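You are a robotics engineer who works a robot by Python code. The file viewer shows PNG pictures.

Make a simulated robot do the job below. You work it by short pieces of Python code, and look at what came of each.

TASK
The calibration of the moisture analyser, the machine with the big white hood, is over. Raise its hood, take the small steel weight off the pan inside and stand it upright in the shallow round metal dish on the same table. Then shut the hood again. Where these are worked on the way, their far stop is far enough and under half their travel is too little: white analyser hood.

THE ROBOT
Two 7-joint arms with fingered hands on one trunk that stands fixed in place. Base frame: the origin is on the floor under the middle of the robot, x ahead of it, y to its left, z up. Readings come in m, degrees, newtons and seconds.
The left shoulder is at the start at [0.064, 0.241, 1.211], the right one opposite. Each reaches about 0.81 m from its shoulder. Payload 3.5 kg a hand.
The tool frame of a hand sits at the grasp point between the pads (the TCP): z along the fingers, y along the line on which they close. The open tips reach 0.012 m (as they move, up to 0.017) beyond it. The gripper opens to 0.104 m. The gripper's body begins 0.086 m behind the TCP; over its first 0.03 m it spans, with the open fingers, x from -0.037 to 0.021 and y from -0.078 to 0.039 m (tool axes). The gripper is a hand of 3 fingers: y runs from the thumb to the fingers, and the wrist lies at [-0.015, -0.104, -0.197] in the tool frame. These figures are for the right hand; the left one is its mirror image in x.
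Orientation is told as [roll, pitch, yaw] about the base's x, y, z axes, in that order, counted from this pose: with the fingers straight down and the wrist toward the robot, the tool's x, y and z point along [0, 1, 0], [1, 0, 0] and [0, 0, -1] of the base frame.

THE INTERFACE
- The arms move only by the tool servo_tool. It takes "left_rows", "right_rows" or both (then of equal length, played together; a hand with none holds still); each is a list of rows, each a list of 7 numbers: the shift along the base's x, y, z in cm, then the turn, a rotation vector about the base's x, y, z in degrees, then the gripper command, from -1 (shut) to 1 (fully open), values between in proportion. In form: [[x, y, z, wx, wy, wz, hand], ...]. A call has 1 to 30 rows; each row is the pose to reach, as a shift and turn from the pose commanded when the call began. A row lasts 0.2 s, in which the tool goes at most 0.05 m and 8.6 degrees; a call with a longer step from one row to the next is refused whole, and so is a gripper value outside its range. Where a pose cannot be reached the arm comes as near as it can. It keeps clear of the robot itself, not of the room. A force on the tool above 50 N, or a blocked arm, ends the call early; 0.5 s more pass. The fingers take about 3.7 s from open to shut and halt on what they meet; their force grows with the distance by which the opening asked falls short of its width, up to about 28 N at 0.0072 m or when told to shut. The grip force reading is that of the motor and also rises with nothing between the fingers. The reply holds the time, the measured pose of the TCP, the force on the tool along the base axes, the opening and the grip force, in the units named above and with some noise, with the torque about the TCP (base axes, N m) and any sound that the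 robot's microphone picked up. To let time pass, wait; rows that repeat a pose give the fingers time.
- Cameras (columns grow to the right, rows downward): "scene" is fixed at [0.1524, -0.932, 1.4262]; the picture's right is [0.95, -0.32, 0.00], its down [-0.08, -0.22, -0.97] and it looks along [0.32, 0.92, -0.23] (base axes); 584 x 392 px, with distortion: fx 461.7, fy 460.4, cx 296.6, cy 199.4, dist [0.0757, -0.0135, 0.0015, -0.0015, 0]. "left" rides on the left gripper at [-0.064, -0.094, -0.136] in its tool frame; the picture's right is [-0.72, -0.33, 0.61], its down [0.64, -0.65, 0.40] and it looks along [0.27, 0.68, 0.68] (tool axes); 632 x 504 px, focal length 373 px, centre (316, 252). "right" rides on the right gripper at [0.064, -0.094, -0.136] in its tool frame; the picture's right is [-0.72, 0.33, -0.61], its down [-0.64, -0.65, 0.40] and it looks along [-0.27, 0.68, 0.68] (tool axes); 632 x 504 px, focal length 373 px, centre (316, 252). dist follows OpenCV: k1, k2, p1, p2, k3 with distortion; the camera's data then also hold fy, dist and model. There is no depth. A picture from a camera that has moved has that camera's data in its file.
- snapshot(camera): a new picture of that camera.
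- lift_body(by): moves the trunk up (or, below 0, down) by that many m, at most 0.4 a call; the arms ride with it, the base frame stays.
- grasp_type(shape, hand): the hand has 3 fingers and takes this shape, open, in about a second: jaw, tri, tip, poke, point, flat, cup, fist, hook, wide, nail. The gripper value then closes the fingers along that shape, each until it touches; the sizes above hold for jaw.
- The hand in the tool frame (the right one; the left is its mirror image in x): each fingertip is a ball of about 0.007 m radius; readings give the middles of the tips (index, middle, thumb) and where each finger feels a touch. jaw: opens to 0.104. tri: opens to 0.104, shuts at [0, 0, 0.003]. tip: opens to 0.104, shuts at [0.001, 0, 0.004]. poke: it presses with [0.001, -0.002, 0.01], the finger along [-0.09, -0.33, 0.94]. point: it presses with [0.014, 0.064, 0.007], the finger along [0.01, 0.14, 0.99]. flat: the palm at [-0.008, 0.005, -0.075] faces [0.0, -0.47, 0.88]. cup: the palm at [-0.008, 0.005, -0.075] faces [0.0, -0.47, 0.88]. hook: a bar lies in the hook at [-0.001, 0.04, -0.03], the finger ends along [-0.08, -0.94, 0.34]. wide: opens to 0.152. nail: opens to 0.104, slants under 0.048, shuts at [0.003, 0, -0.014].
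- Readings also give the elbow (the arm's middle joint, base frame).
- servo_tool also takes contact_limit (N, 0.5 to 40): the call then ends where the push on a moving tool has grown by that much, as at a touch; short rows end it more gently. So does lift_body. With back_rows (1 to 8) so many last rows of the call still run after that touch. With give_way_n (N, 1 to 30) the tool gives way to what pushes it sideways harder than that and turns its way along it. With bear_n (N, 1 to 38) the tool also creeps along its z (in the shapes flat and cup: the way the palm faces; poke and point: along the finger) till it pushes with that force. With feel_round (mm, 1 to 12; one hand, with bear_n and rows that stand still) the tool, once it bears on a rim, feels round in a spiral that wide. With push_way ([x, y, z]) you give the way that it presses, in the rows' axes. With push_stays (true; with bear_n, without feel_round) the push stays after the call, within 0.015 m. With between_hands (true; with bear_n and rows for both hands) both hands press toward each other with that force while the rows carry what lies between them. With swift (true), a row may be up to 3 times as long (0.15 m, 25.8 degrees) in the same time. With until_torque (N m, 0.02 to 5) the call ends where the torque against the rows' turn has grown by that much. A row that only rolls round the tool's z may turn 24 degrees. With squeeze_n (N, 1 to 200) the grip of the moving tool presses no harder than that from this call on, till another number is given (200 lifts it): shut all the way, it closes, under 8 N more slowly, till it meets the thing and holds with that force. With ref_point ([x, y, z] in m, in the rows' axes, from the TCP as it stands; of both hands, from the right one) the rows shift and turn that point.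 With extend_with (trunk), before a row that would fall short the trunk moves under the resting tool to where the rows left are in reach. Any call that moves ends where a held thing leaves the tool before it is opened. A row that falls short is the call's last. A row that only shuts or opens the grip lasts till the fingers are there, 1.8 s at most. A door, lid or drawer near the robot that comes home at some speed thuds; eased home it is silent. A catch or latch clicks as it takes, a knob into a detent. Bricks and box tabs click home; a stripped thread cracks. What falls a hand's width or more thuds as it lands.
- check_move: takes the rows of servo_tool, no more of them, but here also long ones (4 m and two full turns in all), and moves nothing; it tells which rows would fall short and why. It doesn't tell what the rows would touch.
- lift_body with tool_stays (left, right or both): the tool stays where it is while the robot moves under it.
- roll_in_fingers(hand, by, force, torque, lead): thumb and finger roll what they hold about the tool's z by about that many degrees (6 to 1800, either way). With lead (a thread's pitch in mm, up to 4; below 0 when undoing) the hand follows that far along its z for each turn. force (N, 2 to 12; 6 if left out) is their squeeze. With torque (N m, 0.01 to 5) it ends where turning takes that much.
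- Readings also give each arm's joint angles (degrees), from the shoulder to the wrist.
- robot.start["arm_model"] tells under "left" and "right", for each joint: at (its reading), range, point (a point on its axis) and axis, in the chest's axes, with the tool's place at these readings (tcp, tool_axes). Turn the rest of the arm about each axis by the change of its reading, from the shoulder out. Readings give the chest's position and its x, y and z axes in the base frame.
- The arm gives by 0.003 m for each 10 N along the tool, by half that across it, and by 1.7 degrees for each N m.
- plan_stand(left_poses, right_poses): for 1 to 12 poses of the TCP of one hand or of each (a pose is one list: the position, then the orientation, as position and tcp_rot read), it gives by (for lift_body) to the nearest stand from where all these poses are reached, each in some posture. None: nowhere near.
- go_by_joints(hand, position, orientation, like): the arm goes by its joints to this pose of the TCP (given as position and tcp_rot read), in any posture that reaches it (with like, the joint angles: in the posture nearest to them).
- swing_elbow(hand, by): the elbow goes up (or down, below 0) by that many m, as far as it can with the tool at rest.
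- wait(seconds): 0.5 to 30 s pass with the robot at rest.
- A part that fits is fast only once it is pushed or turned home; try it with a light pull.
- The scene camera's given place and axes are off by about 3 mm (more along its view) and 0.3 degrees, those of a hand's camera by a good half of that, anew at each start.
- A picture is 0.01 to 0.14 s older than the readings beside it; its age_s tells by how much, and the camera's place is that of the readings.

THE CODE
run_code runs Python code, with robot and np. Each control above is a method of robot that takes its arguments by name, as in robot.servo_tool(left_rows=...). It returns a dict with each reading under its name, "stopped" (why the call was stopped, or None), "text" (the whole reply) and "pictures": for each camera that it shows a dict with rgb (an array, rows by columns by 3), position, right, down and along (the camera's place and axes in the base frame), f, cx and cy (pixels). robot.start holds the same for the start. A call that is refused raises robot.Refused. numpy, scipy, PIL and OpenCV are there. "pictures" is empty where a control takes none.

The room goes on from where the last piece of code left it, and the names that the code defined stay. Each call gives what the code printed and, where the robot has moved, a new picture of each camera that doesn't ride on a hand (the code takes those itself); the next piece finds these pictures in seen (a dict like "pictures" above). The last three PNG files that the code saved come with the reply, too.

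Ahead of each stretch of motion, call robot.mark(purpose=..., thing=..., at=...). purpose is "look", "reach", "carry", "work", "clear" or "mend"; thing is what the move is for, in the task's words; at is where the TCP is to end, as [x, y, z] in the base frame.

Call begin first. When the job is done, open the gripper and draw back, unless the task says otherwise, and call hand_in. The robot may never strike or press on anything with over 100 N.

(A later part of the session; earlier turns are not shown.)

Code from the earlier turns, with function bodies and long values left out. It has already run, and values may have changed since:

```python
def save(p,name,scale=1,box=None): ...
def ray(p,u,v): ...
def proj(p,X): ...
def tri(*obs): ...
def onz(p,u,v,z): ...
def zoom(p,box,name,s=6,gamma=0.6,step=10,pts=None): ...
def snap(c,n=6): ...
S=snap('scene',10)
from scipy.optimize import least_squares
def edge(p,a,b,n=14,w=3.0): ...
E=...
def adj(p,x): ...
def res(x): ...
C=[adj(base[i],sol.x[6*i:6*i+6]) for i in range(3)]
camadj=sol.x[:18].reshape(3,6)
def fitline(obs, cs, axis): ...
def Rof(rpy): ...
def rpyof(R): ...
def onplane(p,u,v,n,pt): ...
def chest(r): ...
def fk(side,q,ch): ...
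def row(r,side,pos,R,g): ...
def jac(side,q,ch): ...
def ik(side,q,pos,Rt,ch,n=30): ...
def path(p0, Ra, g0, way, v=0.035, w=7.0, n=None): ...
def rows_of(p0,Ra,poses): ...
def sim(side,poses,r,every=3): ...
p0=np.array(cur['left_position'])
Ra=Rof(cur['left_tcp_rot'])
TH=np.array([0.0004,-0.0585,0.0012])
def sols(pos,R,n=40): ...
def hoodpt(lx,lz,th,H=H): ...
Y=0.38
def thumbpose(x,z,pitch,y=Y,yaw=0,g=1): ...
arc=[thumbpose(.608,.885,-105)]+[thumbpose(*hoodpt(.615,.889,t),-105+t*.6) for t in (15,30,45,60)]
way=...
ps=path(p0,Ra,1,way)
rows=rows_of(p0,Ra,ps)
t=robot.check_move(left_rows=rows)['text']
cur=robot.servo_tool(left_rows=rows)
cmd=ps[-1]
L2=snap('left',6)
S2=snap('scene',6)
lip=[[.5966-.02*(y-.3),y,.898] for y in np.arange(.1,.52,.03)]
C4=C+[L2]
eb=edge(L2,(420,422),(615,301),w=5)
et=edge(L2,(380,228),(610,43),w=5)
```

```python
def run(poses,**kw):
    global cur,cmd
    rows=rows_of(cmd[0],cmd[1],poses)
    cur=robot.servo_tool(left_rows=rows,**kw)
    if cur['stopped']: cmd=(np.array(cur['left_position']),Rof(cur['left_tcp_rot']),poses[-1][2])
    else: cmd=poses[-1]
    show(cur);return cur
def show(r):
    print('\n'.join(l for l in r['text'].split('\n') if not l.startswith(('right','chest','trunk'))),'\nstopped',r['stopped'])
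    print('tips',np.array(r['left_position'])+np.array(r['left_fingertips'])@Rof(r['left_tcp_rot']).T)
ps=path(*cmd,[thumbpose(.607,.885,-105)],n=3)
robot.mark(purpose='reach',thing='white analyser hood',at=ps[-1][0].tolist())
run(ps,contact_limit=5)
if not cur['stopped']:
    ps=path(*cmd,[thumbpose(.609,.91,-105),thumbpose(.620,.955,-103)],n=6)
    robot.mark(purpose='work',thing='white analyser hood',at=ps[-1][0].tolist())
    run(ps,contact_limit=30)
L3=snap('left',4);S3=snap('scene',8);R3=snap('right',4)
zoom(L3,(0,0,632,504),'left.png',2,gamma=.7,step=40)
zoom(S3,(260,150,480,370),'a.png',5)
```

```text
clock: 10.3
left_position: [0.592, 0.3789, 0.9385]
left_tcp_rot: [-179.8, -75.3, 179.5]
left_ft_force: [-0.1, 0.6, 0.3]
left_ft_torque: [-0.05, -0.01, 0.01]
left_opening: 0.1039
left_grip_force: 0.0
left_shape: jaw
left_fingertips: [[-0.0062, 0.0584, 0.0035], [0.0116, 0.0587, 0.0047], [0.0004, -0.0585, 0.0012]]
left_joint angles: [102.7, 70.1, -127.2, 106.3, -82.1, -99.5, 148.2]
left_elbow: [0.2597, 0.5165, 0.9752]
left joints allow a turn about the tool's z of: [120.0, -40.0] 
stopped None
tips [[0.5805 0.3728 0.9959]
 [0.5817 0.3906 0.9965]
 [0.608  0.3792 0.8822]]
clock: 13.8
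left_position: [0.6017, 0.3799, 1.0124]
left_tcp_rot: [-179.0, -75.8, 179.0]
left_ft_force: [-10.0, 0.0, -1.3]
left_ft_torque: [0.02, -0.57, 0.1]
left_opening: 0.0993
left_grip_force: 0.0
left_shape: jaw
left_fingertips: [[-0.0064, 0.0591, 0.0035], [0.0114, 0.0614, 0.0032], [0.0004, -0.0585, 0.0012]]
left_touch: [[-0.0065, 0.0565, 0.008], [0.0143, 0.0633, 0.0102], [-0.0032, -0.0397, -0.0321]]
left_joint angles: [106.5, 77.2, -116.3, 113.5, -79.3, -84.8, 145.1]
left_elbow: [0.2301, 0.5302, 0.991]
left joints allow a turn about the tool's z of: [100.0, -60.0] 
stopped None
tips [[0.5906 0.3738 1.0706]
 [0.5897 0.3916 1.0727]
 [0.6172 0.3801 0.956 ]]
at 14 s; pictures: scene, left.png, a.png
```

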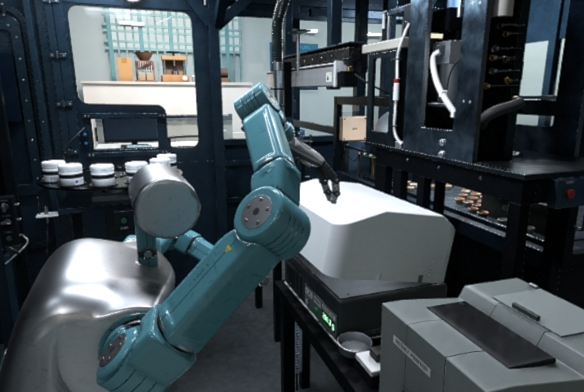

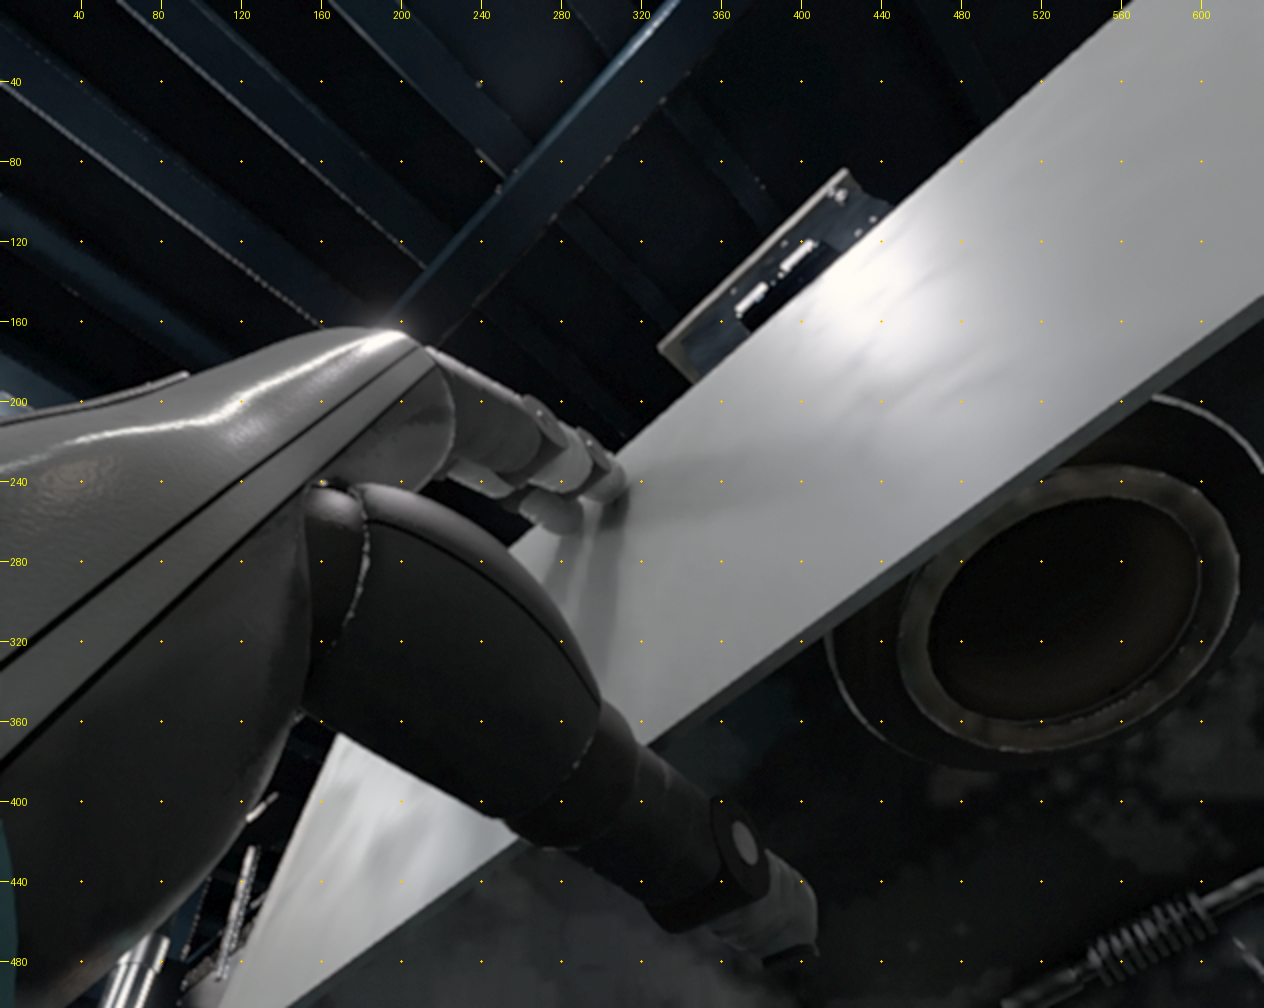

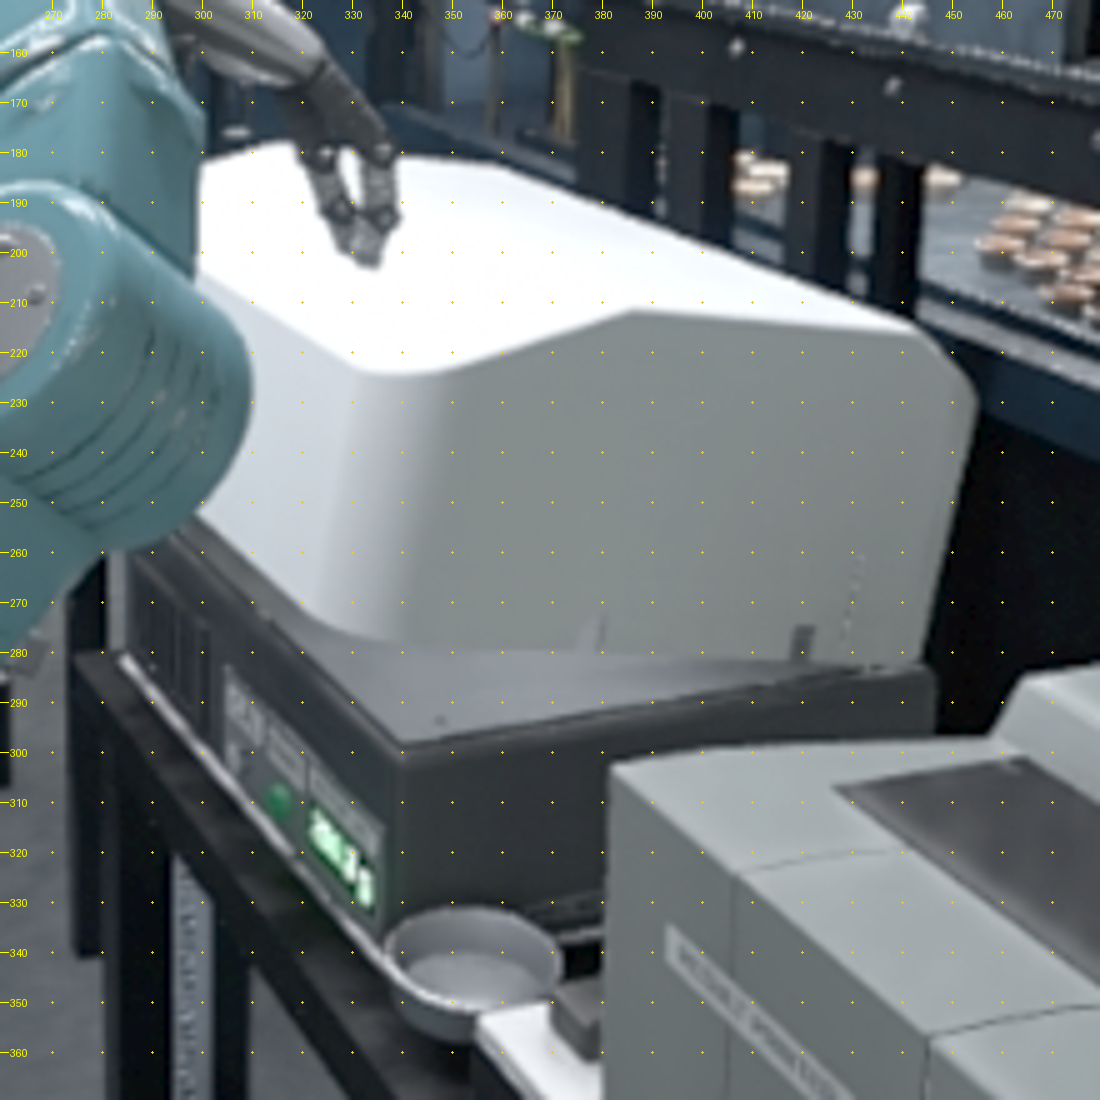

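```python
def side(p,uv): return onplane(adj(p,camadj[0]),*uv,[-.022,1,0],[.75,.066,0])[[0,2]]
zoom(S3,(360,195,470,305),'a.png',9,gamma=.8)
A=np.array([side(S,u) for u in [(381,227.7),(440,220),(426,283),(383,290)]])
B=np.array([side(S3,u) for u in [(385.5,211.3),(442.5,216),(420,277.5),(378,276.5)]])
def rigid(A,B):
    a=A-A.mean(0);b=B-B.mean(0)
    th=np.arctan2((a[:,1]*b[:,0]-a[:,0]*b[:,1]).sum(),(a*b).sum())
    R=np.array([[np.cos(th),np.sin(th)],[-np.sin(th),np.cos(th)]]);t=B.mean(0)-R@A.mean(0)
    return np.degrees(th),np.linalg.solve(np.eye(2)-R,t),A@R.T+t-B
print(A,B,rigid(A,B))
print('touch',np.array(cur['left_position'])+np.array(cur['left_touch'])@Rof(cur['left_tcp_rot']).T)
for uv in [(400,321),(600,169),(400,142),(540,24)]:
    o,d=ray(L3,*uv);print(uv,o,d[2]/d[0],[onplane(L3,*uv,[1,.02,0],[x,.3,0]) for x in (.575,.6)])
```

```text
[[0.7306 1.0821]
 [0.91   1.0846]
 [0.878  0.9086]
 [0.7439 0.9088]] [[0.7417 1.1245]
 [0.9171 1.095 ]
 [0.8576 0.9276]
 [0.7273 0.9493]] (np.float64(9.50847464625107), array([0.9821, 1.0383]), array([[-0.0005, -0.0014],
       [ 0.0015,  0.0008],
       [ 0.0004, -0.0001],
       [-0.0015,  0.0006]]))
touch [[0.5956 0.3736 1.0692]
 [0.5961 0.3945 1.0762]
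 [0.5803 0.3765 0.9661]]
(400, 321) [0.4939 0.3153 0.8877] 0.9320216367448794 [array([0.5742, 0.3401, 0.9625]), array([0.599 , 0.3477, 0.9857])]
(600, 169) [0.4939 0.3153 0.8877] 0.9350712433263366 [array([0.5755, 0.2767, 0.964 ]), array([0.6007, 0.2648, 0.9876])]
(400, 142) [0.4939 0.3153 0.8877] 1.9833103454604994 [array([0.575 , 0.3022, 1.0485]), array([0.6   , 0.2981, 1.0982])]
(540, 24) [0.4939 0.3153 0.8877] 1.8955716483506777 [array([0.5763, 0.2342, 1.0439]), array([0.6018, 0.2091, 1.0923])]
at 14 s; pictures: a.png
```

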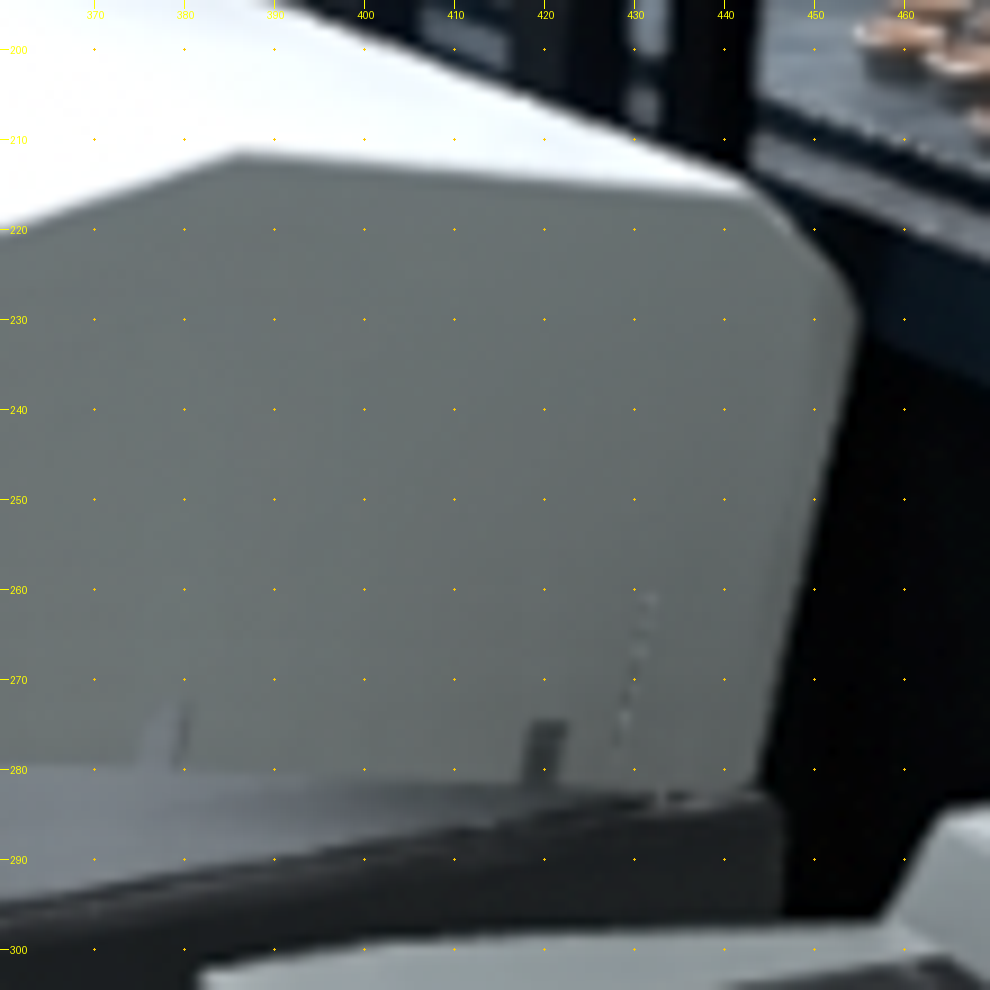

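```python
H=np.array([0.968,1.045]);LIP=(0.595,0.899)
def lippose(th,pitch,cp=(-0.043,-0.024),g=1,y=Y,off=(0,0)):
    l=hoodpt(LIP[0]+off[0],LIP[1]+off[1],th,H);R=Rof([0,pitch,0])
    return (np.array([l[0],y,l[1]])-R@np.array([0,cp[0],cp[1]]),R,g)
ths=[10.3,12,14.3,17,19.7,22.4,25.1,27.8,30.5,33.2,35.7,37.8,39.3,40]
ps=[lippose(t,-104+(t-10)*.2) for t in ths]
print(cmd[0],ps[0][0],ps[-1][0])
t=robot.check_move(left_rows=rows_of(cmd[0],cmd[1],ps+[lippose(t,-104+(t-10)*.2) for t in (50,60,70,80)]))['text'];print(t)
assert t.startswith('every')
robot.mark(purpose='work',thing='white analyser hood',at=ps[-1][0].tolist())
run(ps)
L4=snap('left',4);S4=snap('scene',8);R4=snap('right',4)
zoom(L4,(0,0,632,504),'left.png',2,gamma=.7,step=40)
zoom(R4,(0,0,632,504),'right.png',2,gamma=.7,step=40)
zoom(S4,(260,120,480,370),'a.png',5)
```

```text
[0.6057 0.3796 1.0117] [0.5878 0.38   1.0156] [0.6062 0.38   1.2188]
every row is in reach
left fingertips at the last pose, as now bent (base frame): [[0.788, 0.374, 1.487], [0.788, 0.391, 1.49], [0.787, 0.38, 1.369]]
clock: 17.1
left_position: [0.6071, 0.3791, 1.2188]
left_tcp_rot: [-179.9, -81.7, 179.8]
left_ft_force: [0.8, -1.1, -2.4]
left_ft_torque: [0.02, -0.08, -0.01]
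left_opening: 0.0931
left_grip_force: 0.1
left_shape: jaw
left_fingertips: [[-0.0055, 0.0564, 0.0026], [0.011, 0.0586, 0.0038], [0.0006, -0.0564, 0.002]]
left_touch: [-, -, [-0.0012, -0.0486, -0.015]]
left_joint angles: [124.9, 84.3, -90.2, 120.8, -43.9, -45.8, 124.0]
left_elbow: [0.1945, 0.5369, 1.0242]
left joints allow a turn about the tool's z of: [40.0, -130.0] 
stopped None
tips [[0.6015 0.3736 1.275 ]
 [0.6024 0.3901 1.2773]
 [0.6172 0.3797 1.1633]]
at 22 s; pictures: scene, left.png, right.png, a.png
```

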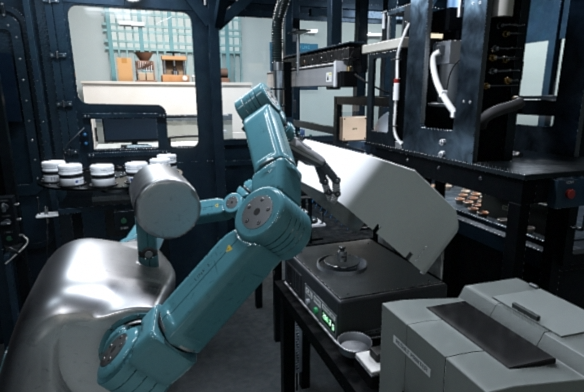

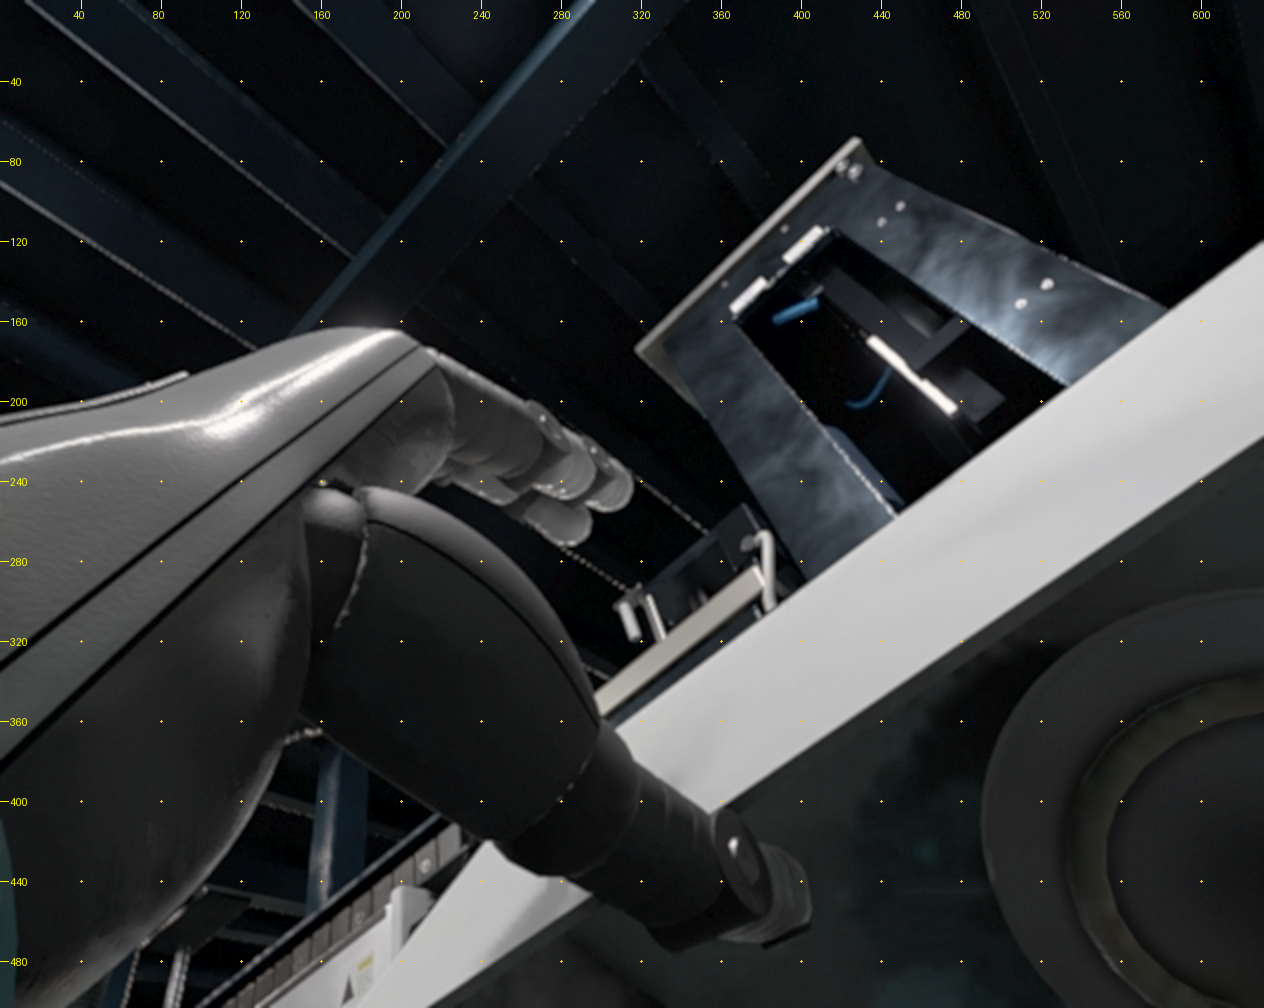

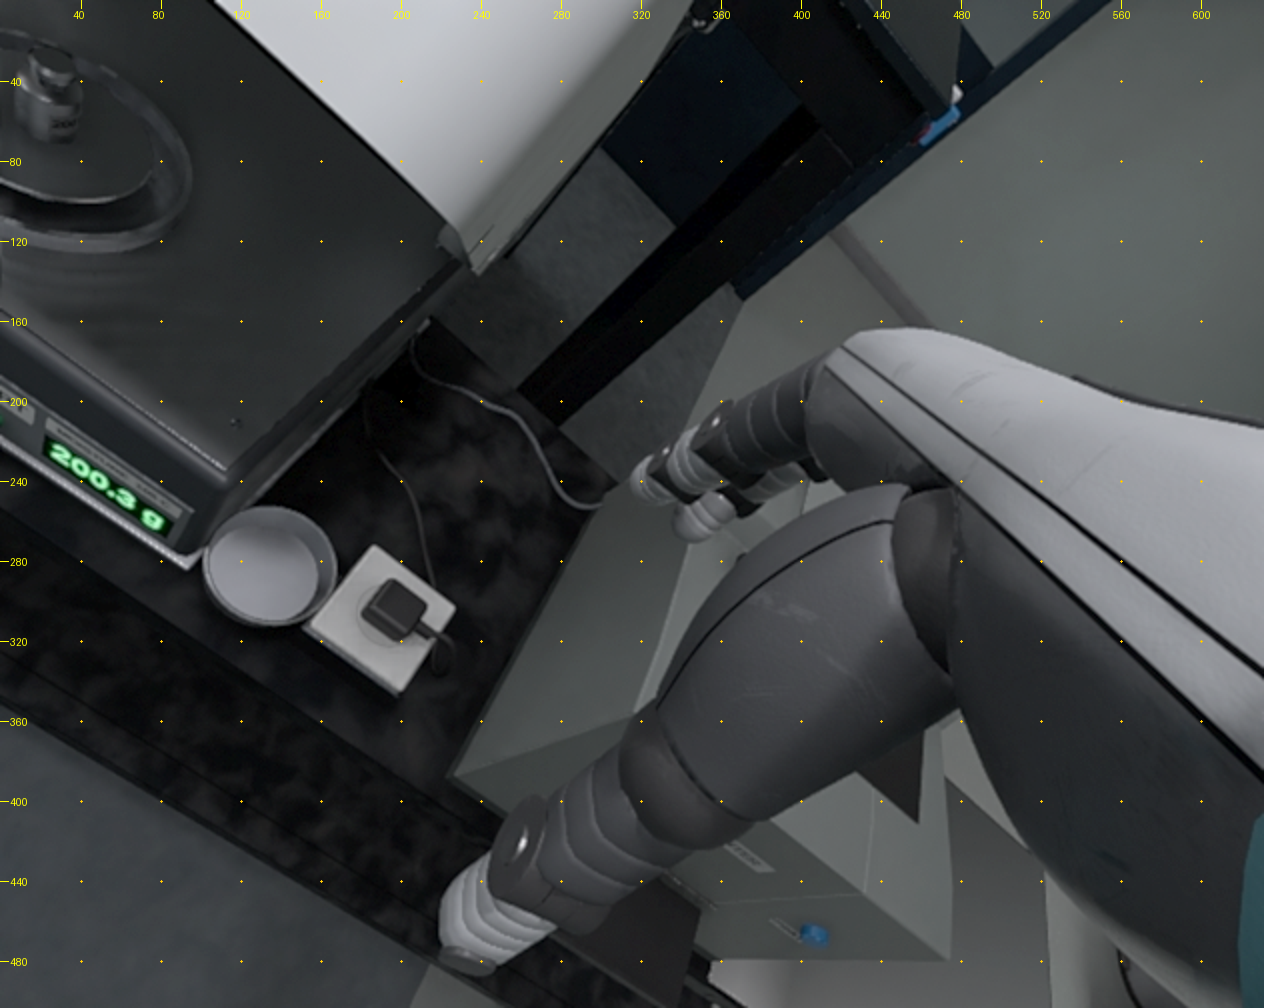

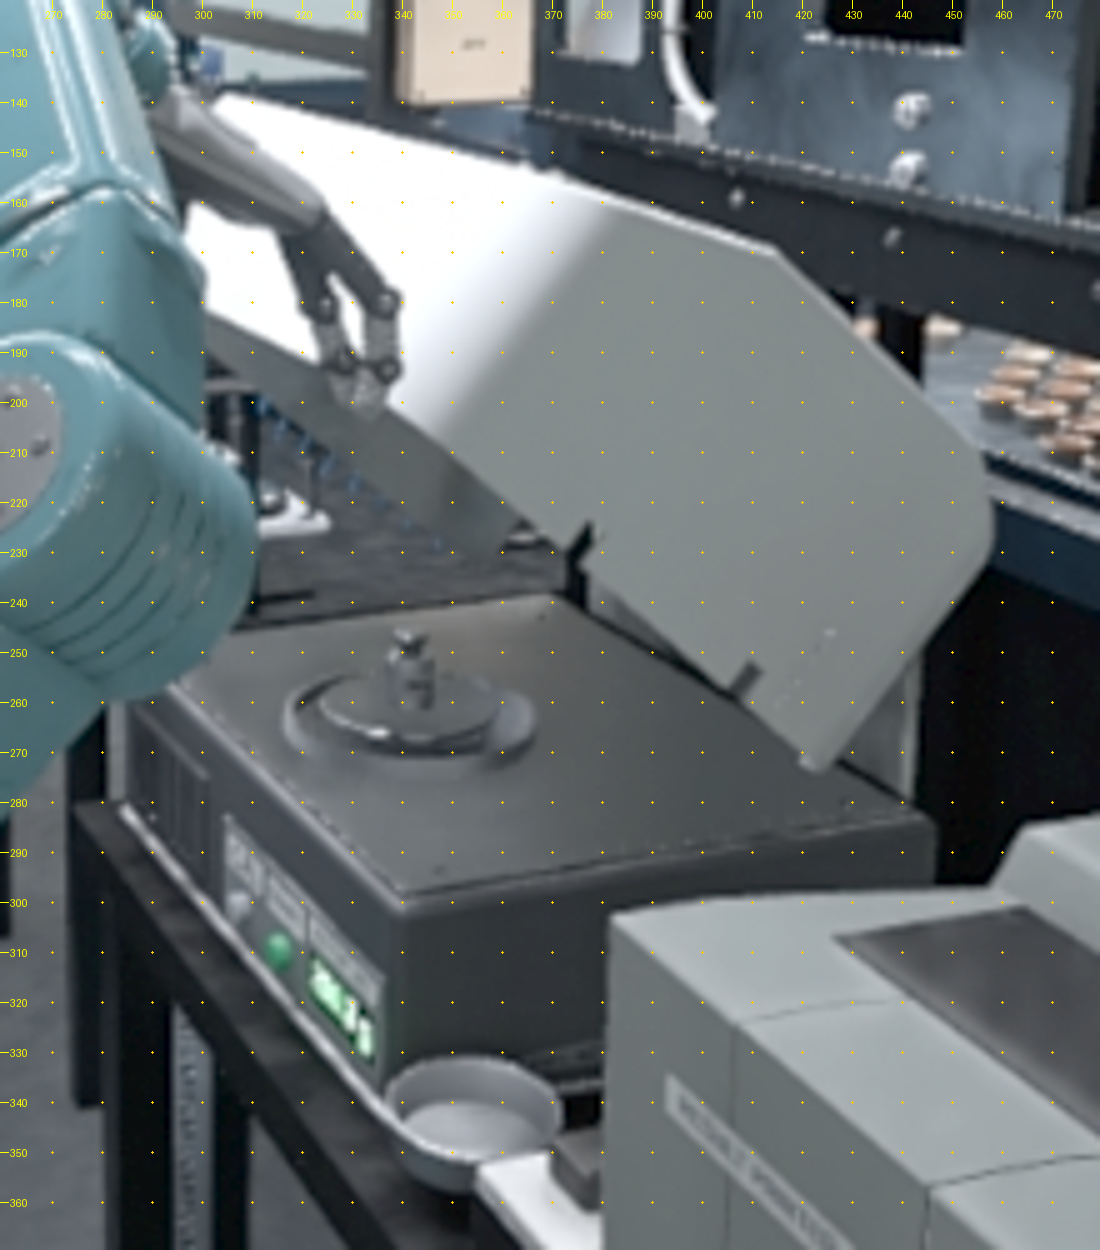

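```python
B=np.array([side(S4,u) for u in [(414.5,170),(456,210.5),(409.3,255.5),(375.7,227.7)]])
th,Hh,e=rigid(A,B);print(th,Hh,e)
print('touch',np.array(cur['left_position'])+np.array([-0.0012, -0.0486, -0.015])@Rof(cur['left_tcp_rot']).T)
H=Hh-np.array([.02*(Y-.07),0]);print(H,hoodpt(*LIP,th,H))
assert np.linalg.norm(H-[.968,1.045])<.02
ps=[lippose(t,-98+(t-40)*.27,cp=(-0.044,-0.024)) for t in np.arange(42,72.1,3)]
print(cmd[0],ps[0][0],ps[-1][0])
t=robot.check_move(left_rows=rows_of(cmd[0],cmd[1],ps))['text'];print(t)
assert t.startswith('every')
robot.mark(purpose='work',thing='white analyser hood',at=ps[-1][0].tolist())
run(ps,contact_limit=6)
L5=snap('left',4);S5=snap('scene',8);R5=snap('right',6)
zoom(L5,(0,0,632,504),'left.png',2,gamma=.7,step=40)
zoom(S5,(260,60,480,310),'a.png',5)
```

```text
41.06004542321817 [0.9649 1.0318] [[ 0.0003 -0.0023]
 [-0.0012  0.0014]
 [-0.0014  0.0005]
 [ 0.0024  0.0005]]
touch [0.5993 0.3779 1.1685]
[0.9587 1.0318] [0.5973 1.1706]
[0.6062 0.38   1.2188] [0.6177 0.38   1.2232] [0.7446 0.38   1.3804]
every row is in reach
left fingertips at the last pose, as now bent (base frame): [[0.75, 0.374, 1.435], [0.751, 0.391, 1.437], [0.746, 0.38, 1.322]]
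clock: 32.2
left_position: [0.7237, 0.3807, 1.3587]
left_tcp_rot: [148.8, -89.6, -148.8]
left_ft_force: [-3.9, 0.5, -4.9]
left_ft_torque: [0.02, 0.05, 0.0]
left_opening: 0.1031
left_grip_force: 0.1
left_shape: jaw
left_fingertips: [[-0.0055, 0.0564, 0.0026], [0.011, 0.0586, 0.0038], [-0.001, -0.0614, 0.0004]]
left_touch: [-, -, [-0.002, -0.044, -0.0252]]
left_joint angles: [141.0, 56.0, -89.3, 78.4, -12.8, -22.7, 101.3]
left_elbow: [0.3006, 0.4747, 1.1121]
left joints allow a turn about the tool's z of: [80.0, -140.0]
stopped in row 10 (left hand): the force on the tool changed by as much as was asked; the commanded pose now lies on the row's line, as far along as the tool got 
stopped stopped in row 10 (left hand): the force on the tool changed by as much as was asked; the commanded pose now lies on the row's line, as far along as the tool got
tips [[0.726  0.375  1.4151]
 [0.7271 0.3915 1.4174]
 [0.7245 0.3799 1.2973]]
at 32 s; pictures: scene, left.png, a.png
```

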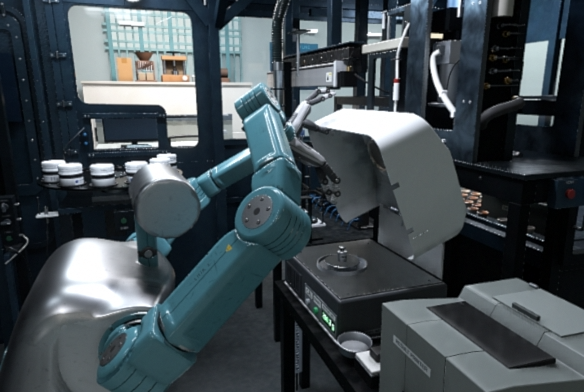

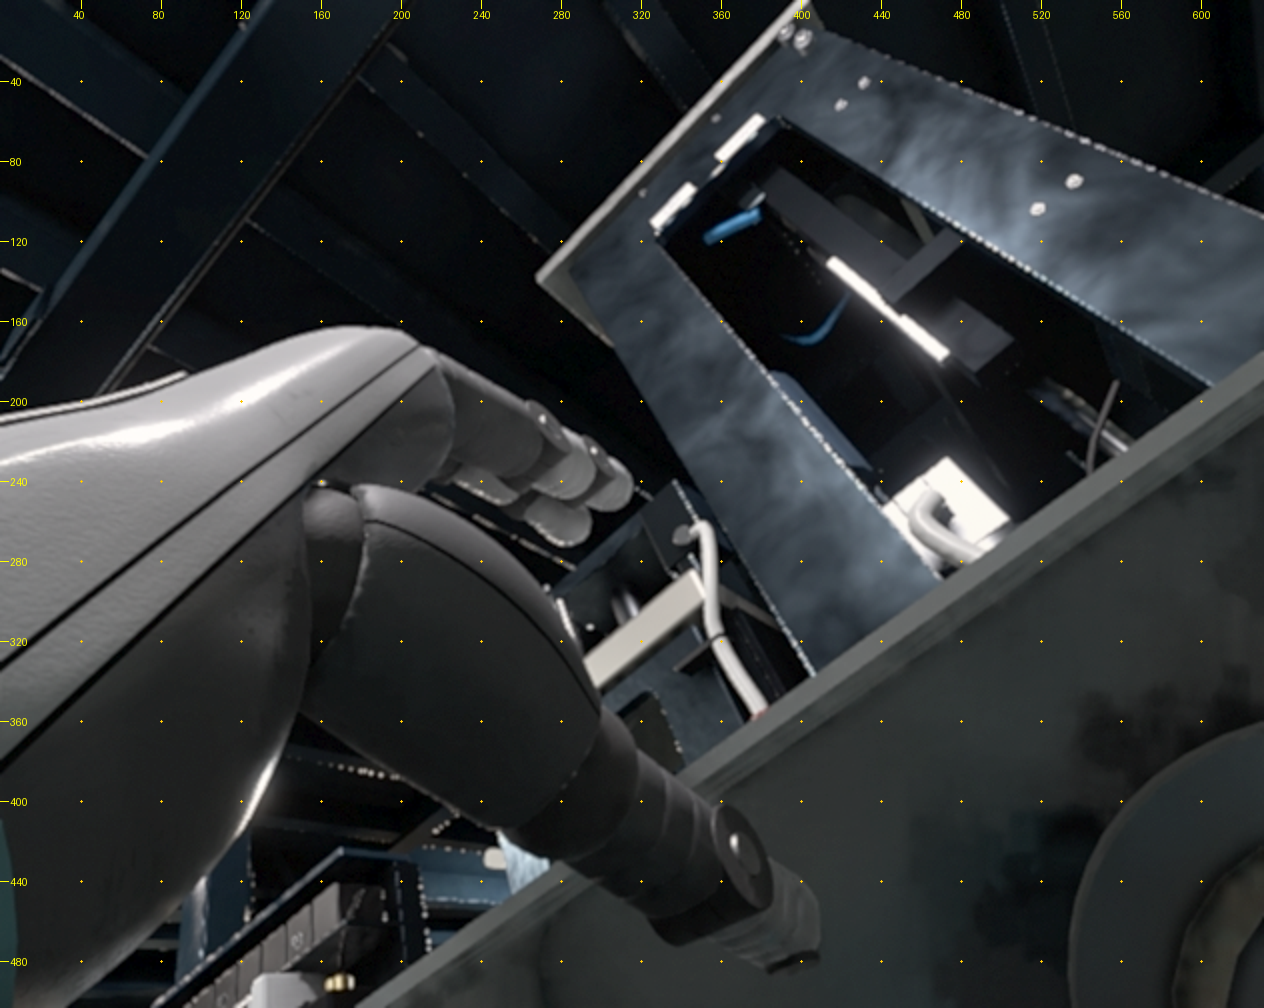

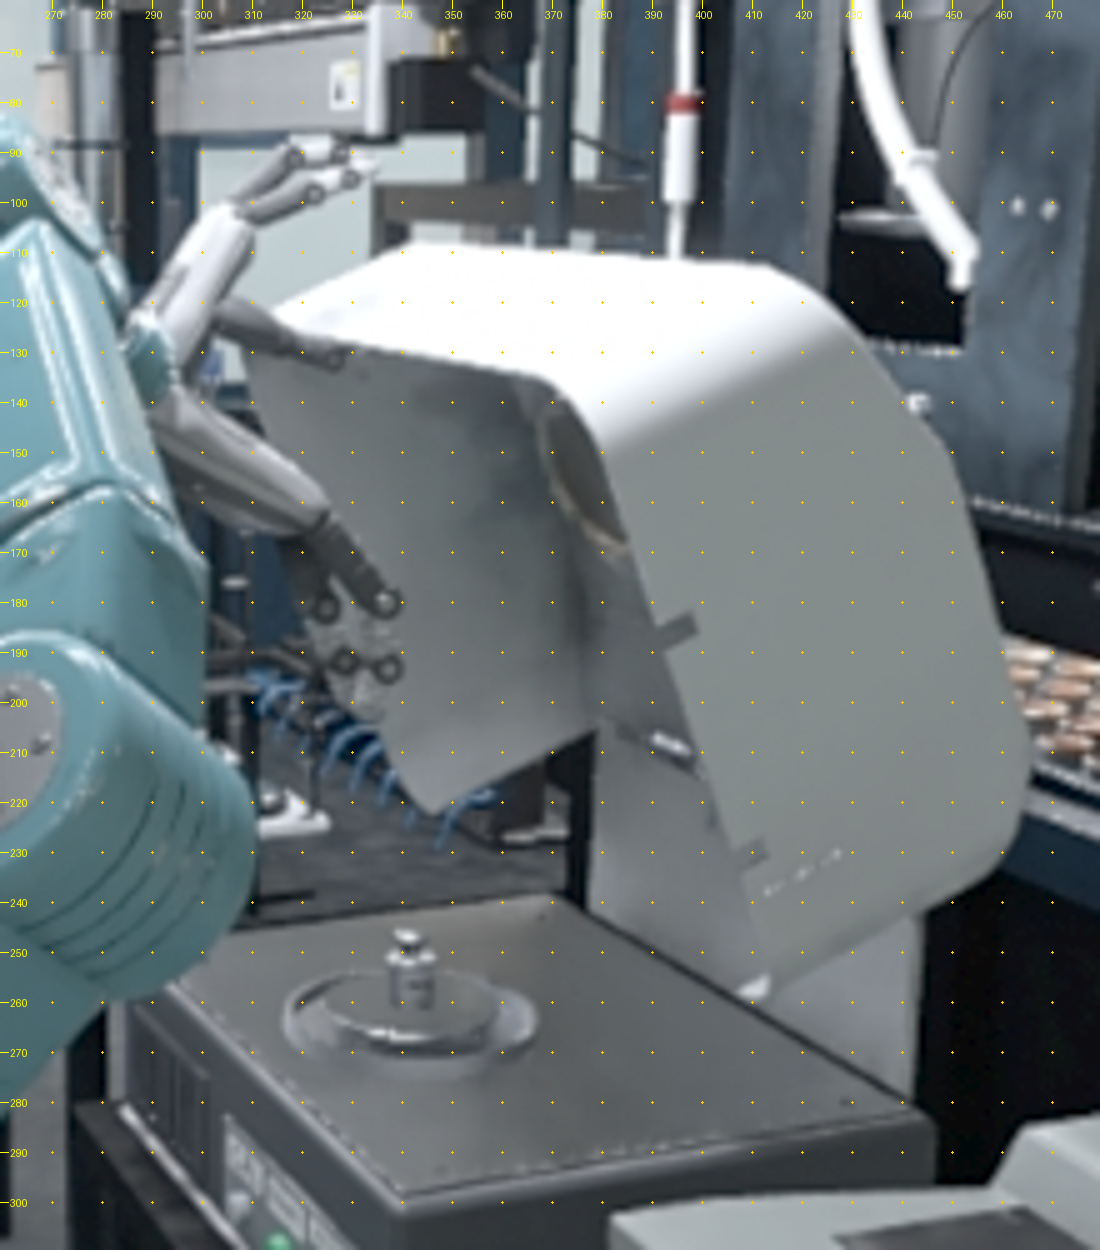

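```python
B=np.array([side(S5,u) for u in [(448.5,148),(465.5,207),(409.7,230.5),(394.5,185.7)]])
print(rigid(A,B))
zoom(R5,(0,0,110,130),'a.png',8,gamma=.55)
zoom(S5,(310,235,375,280),'b.png',16,gamma=.6,step=5)
zoom(R5,(70,200,240,360),'c.png',6,gamma=.55)
```

```text
(np.float64(65.76021932548709), array([0.9721, 1.0345]), array([[-0.0034, -0.0031],
       [ 0.0025, -0.0017],
       [ 0.0017,  0.0033],
       [-0.0007,  0.0016]]))
at 32 s; pictures: a.png, b.png, c.png
```

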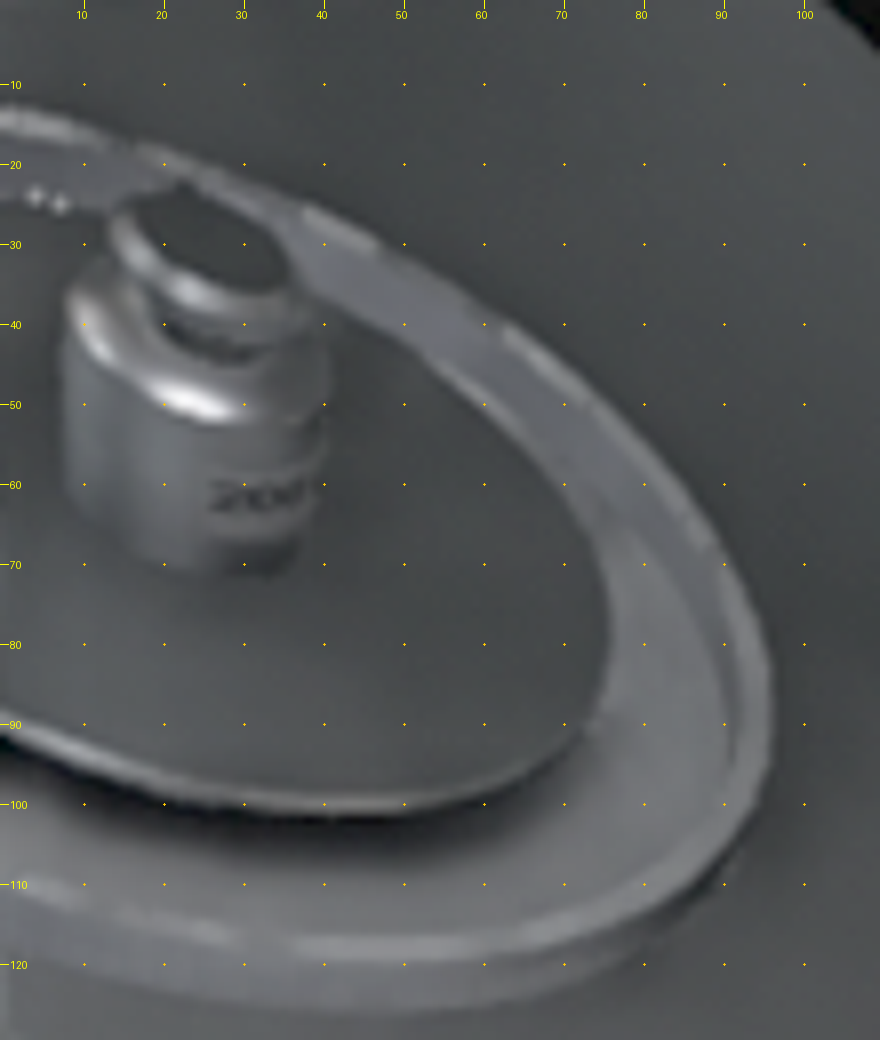

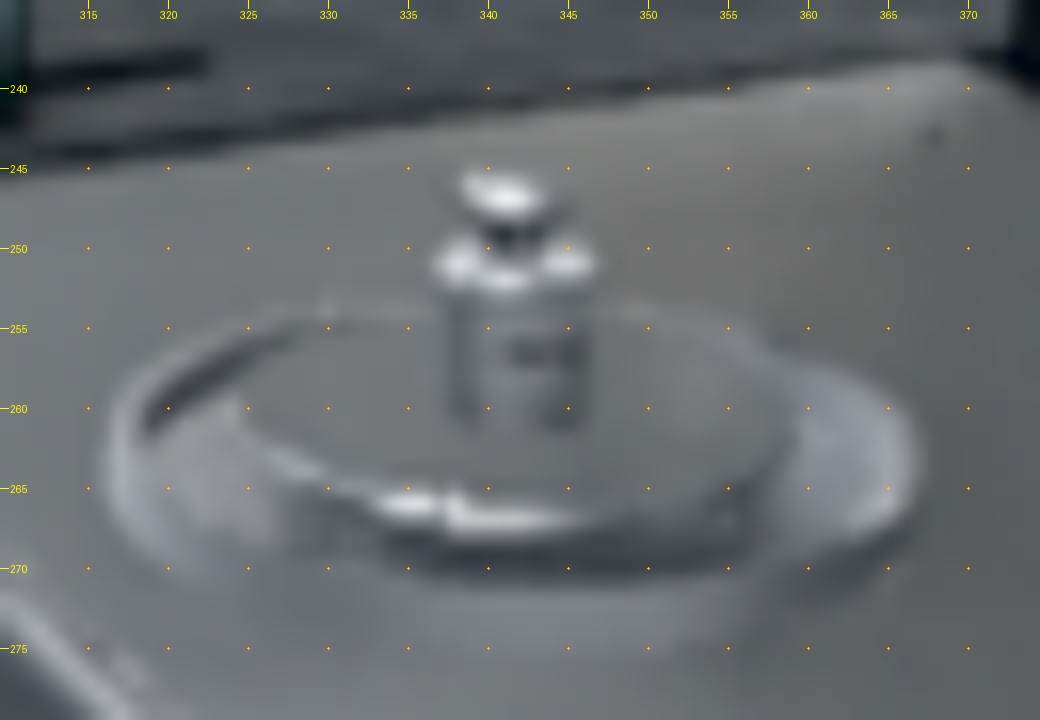

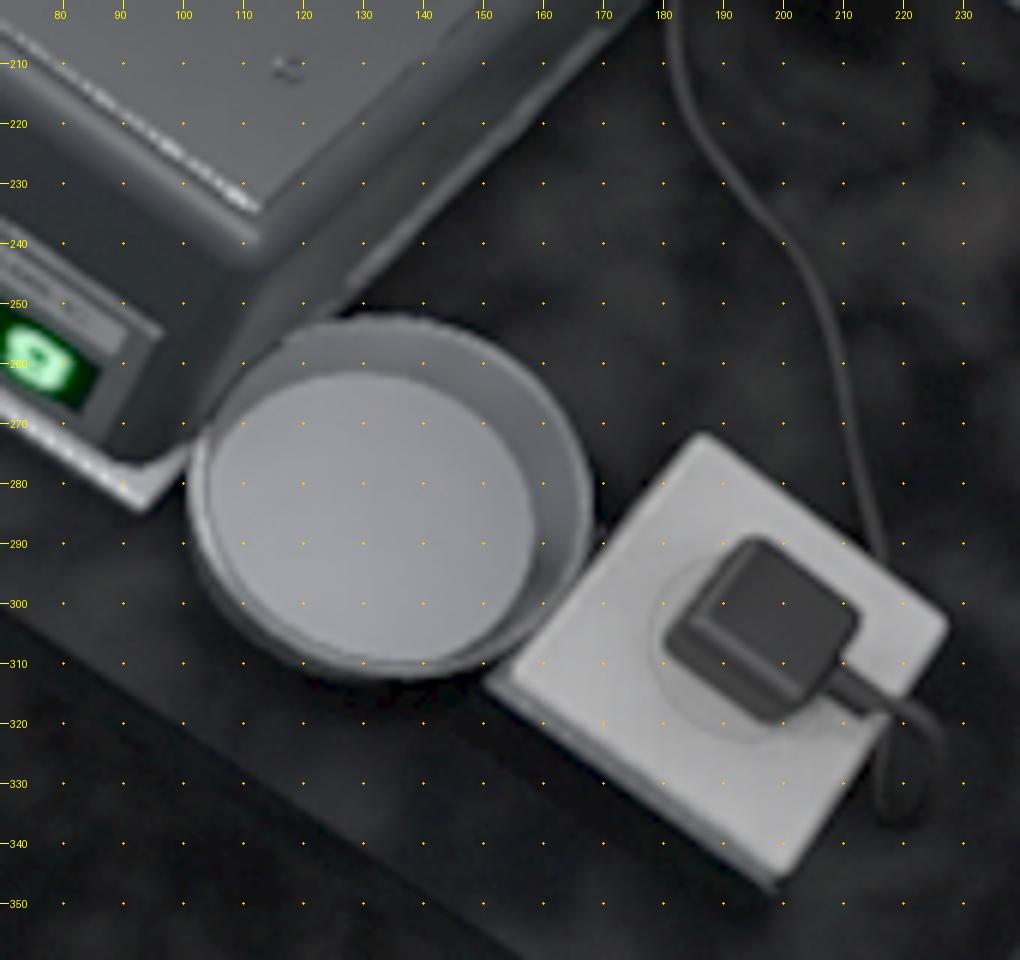

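```python
Sa=adj(S5,camadj[0]);Ra5=adj(R5,camadj[2])
print('knob',tri((Sa,341.4,247.2),(Ra5,25.3,31.3),(L2,574.3,364.5)))
print('knob2',tri((Ra5,25.3,31.3),(L2,574.3,364.5)))
print('screw',tri((adj(S3,camadj[0]),347.5,293.5),(Ra5,117.5,211)))
print('deck corner',tri((Sa,340,298.3),(Ra5,112,234.5)))
def fitcirc(obs,x0):
    def r(x):
        out=[]
        a=np.linspace(0,2*np.pi,721);c=np.c_[x[0]+x[3]*np.cos(a),x[1]+x[3]*np.sin(a),x[2]+0*a]
        for p,uv in obs:
            for u,v in uv:
                X=onz(p,u,v,x[2]);d=X[:2]-x[:2];n=np.linalg.norm(d)
                q=proj(p,c);out.append(np.sign(n-x[3])*np.linalg.norm(q-[u,v],axis=1).min())
        return np.array(out)
    s=least_squares(r,x0,diff_step=1e-3);return s.x,np.abs(s.fun).max()
S0a=adj(S,camadj[0])
print('pan',fitcirc([(Ra5,[(0,89.5),(20,98),(42,100.7),(60,99),(72,92),(75.8,79),(72,64),(60,50.5),(45,40.5),(10,25.5)]),(Sa,[(324,260),(328,264),(335,266.3),(342,267),(352,265.5),(359,260.5),(355,256)])],[.72,.3,.91,.055]))
print('dish rim',fitcirc([(Ra5,[(101,280),(105,295),(118,308),(137,312.3),(152,308.5),(168,283),(163,267),(150,255.3),(135,252),(122,254)]),(S0a,[(336.5,341),(353,330.7),(372,341.5),(354,352.3),(342,333.5),(365,333.3),(343,349)]),(C[2],[(74.7,320),(103,345),(131.7,318),(106,295.3),(83,338.5),(124,302)])],[.649,.04,.79,.05]))
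print('dish floor',fitcirc([(Ra5,[(104.5,280),(112,266.5),(128,261.8),(145,266),(155,275.5),(158.5,288),(152,303),(137,309.3),(120,305.5),(108,293.5)]),(S0a,[(340.5,345),(346,341),(354,339.8),(363,341.8),(368.3,346)])],[.649,.04,.76,.04]))
print('socket',[onz(Ra5,*u,.789) for u in [(155,312),(186.5,271.5),(227.5,303),(200,345.5)]])
print('plug',tri((S0a,369.5,347.5),(Ra5,185,302.5)))
print('table',tri((S0a,274,281),(C[1],427,383)))
```

```text
knob (array([0.7317, 0.3041, 0.9535]), [[-0.3, -0.9], [0.3, 1.6], [2.2, 2.0]])
knob2 (array([0.7315, 0.3043, 0.9553]), [[0.1, 0.1], [-0.3, -0.0]])
screw (array([0.6629, 0.1116, 0.891 ]), [[-0.1, 0.0], [0.1, -0.1]])
deck corner (array([0.6339, 0.0957, 0.8889]), [[0.0, -0.0], [-0.1, 0.0]])
pan (array([0.7337, 0.305 , 0.9074, 0.0549]), np.float64(0.8103412870582912))
dish rim (array([0.6507, 0.0407, 0.7922, 0.0462]), np.float64(1.3223061222500079))
dish floor (array([0.6522, 0.042 , 0.7729, 0.0373]), np.float64(1.1761671266746787))
socket [array([ 0.6311, -0.007 ,  0.789 ]), array([ 0.7151, -0.0051,  0.789 ]), array([ 0.7153, -0.0891,  0.789 ]), array([ 0.6295, -0.0895,  0.789 ])]
plug (array([ 0.6569, -0.0301,  0.8139]), [[0.3, -0.2], [-0.6, 0.5]])
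table (array([0.5925, 0.5746, 0.748 ]), [[-0.2, 0.0], [-0.1, -0.2]])
at 32 s; pictures: none, as the robot has not moved
```

```python
Rr90=Rof([0,-90,0])
cmd=(cmd[0],cmd[1],1)
ps=path(*cmd,[(cmd[0]+[-.024,0,-.024],Rr90,1)],n=4)
robot.mark(purpose='clear',thing='white analyser hood',at=ps[-1][0].tolist())
run(ps)
import time
S6=snap('scene',4);L6=snap('left',2);time.sleep(1.5);L6b=snap('left',2);S6b=snap('scene',4)
zoom(L6b,(0,0,632,504),'left.png',2,gamma=.7,step=40)
for p in (S5,S6,S6b): print(edge(p,(350,108.6),(390,111),5,w=6)[:,1])
```

```text
clock: 33.4
left_position: [0.6982, 0.3793, 1.3363]
left_tcp_rot: [-122.6, -89.7, 122.4]
left_ft_force: [0.7, -0.5, -0.2]
left_ft_torque: [0.0, -0.03, 0.03]
left_opening: 0.0985
left_grip_force: 0.0
left_shape: jaw
left_fingertips: [[-0.0055, 0.0564, 0.0026], [0.011, 0.0586, 0.0038], [-0.0013, -0.0591, 0.0023]]
left_joint angles: [139.8, 62.4, -88.8, 89.2, -12.0, -27.5, 100.3]
left_elbow: [0.279, 0.4928, 1.0922]
left joints allow a turn about the tool's z of: [120.0, -180.0] 
stopped None
tips [[0.7006 0.374  1.3927]
 [0.7019 0.3905 1.3949]
 [0.7007 0.3777 1.2772]]
[104.4075 108.8007 109.5005 110.4    111.2995]
[104.4075 108.8007 109.5005 110.4    111.2995]
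[104.4075 108.8007 109.5005 110.4    111.2995]
at 33 s; pictures: scene, left.png
```

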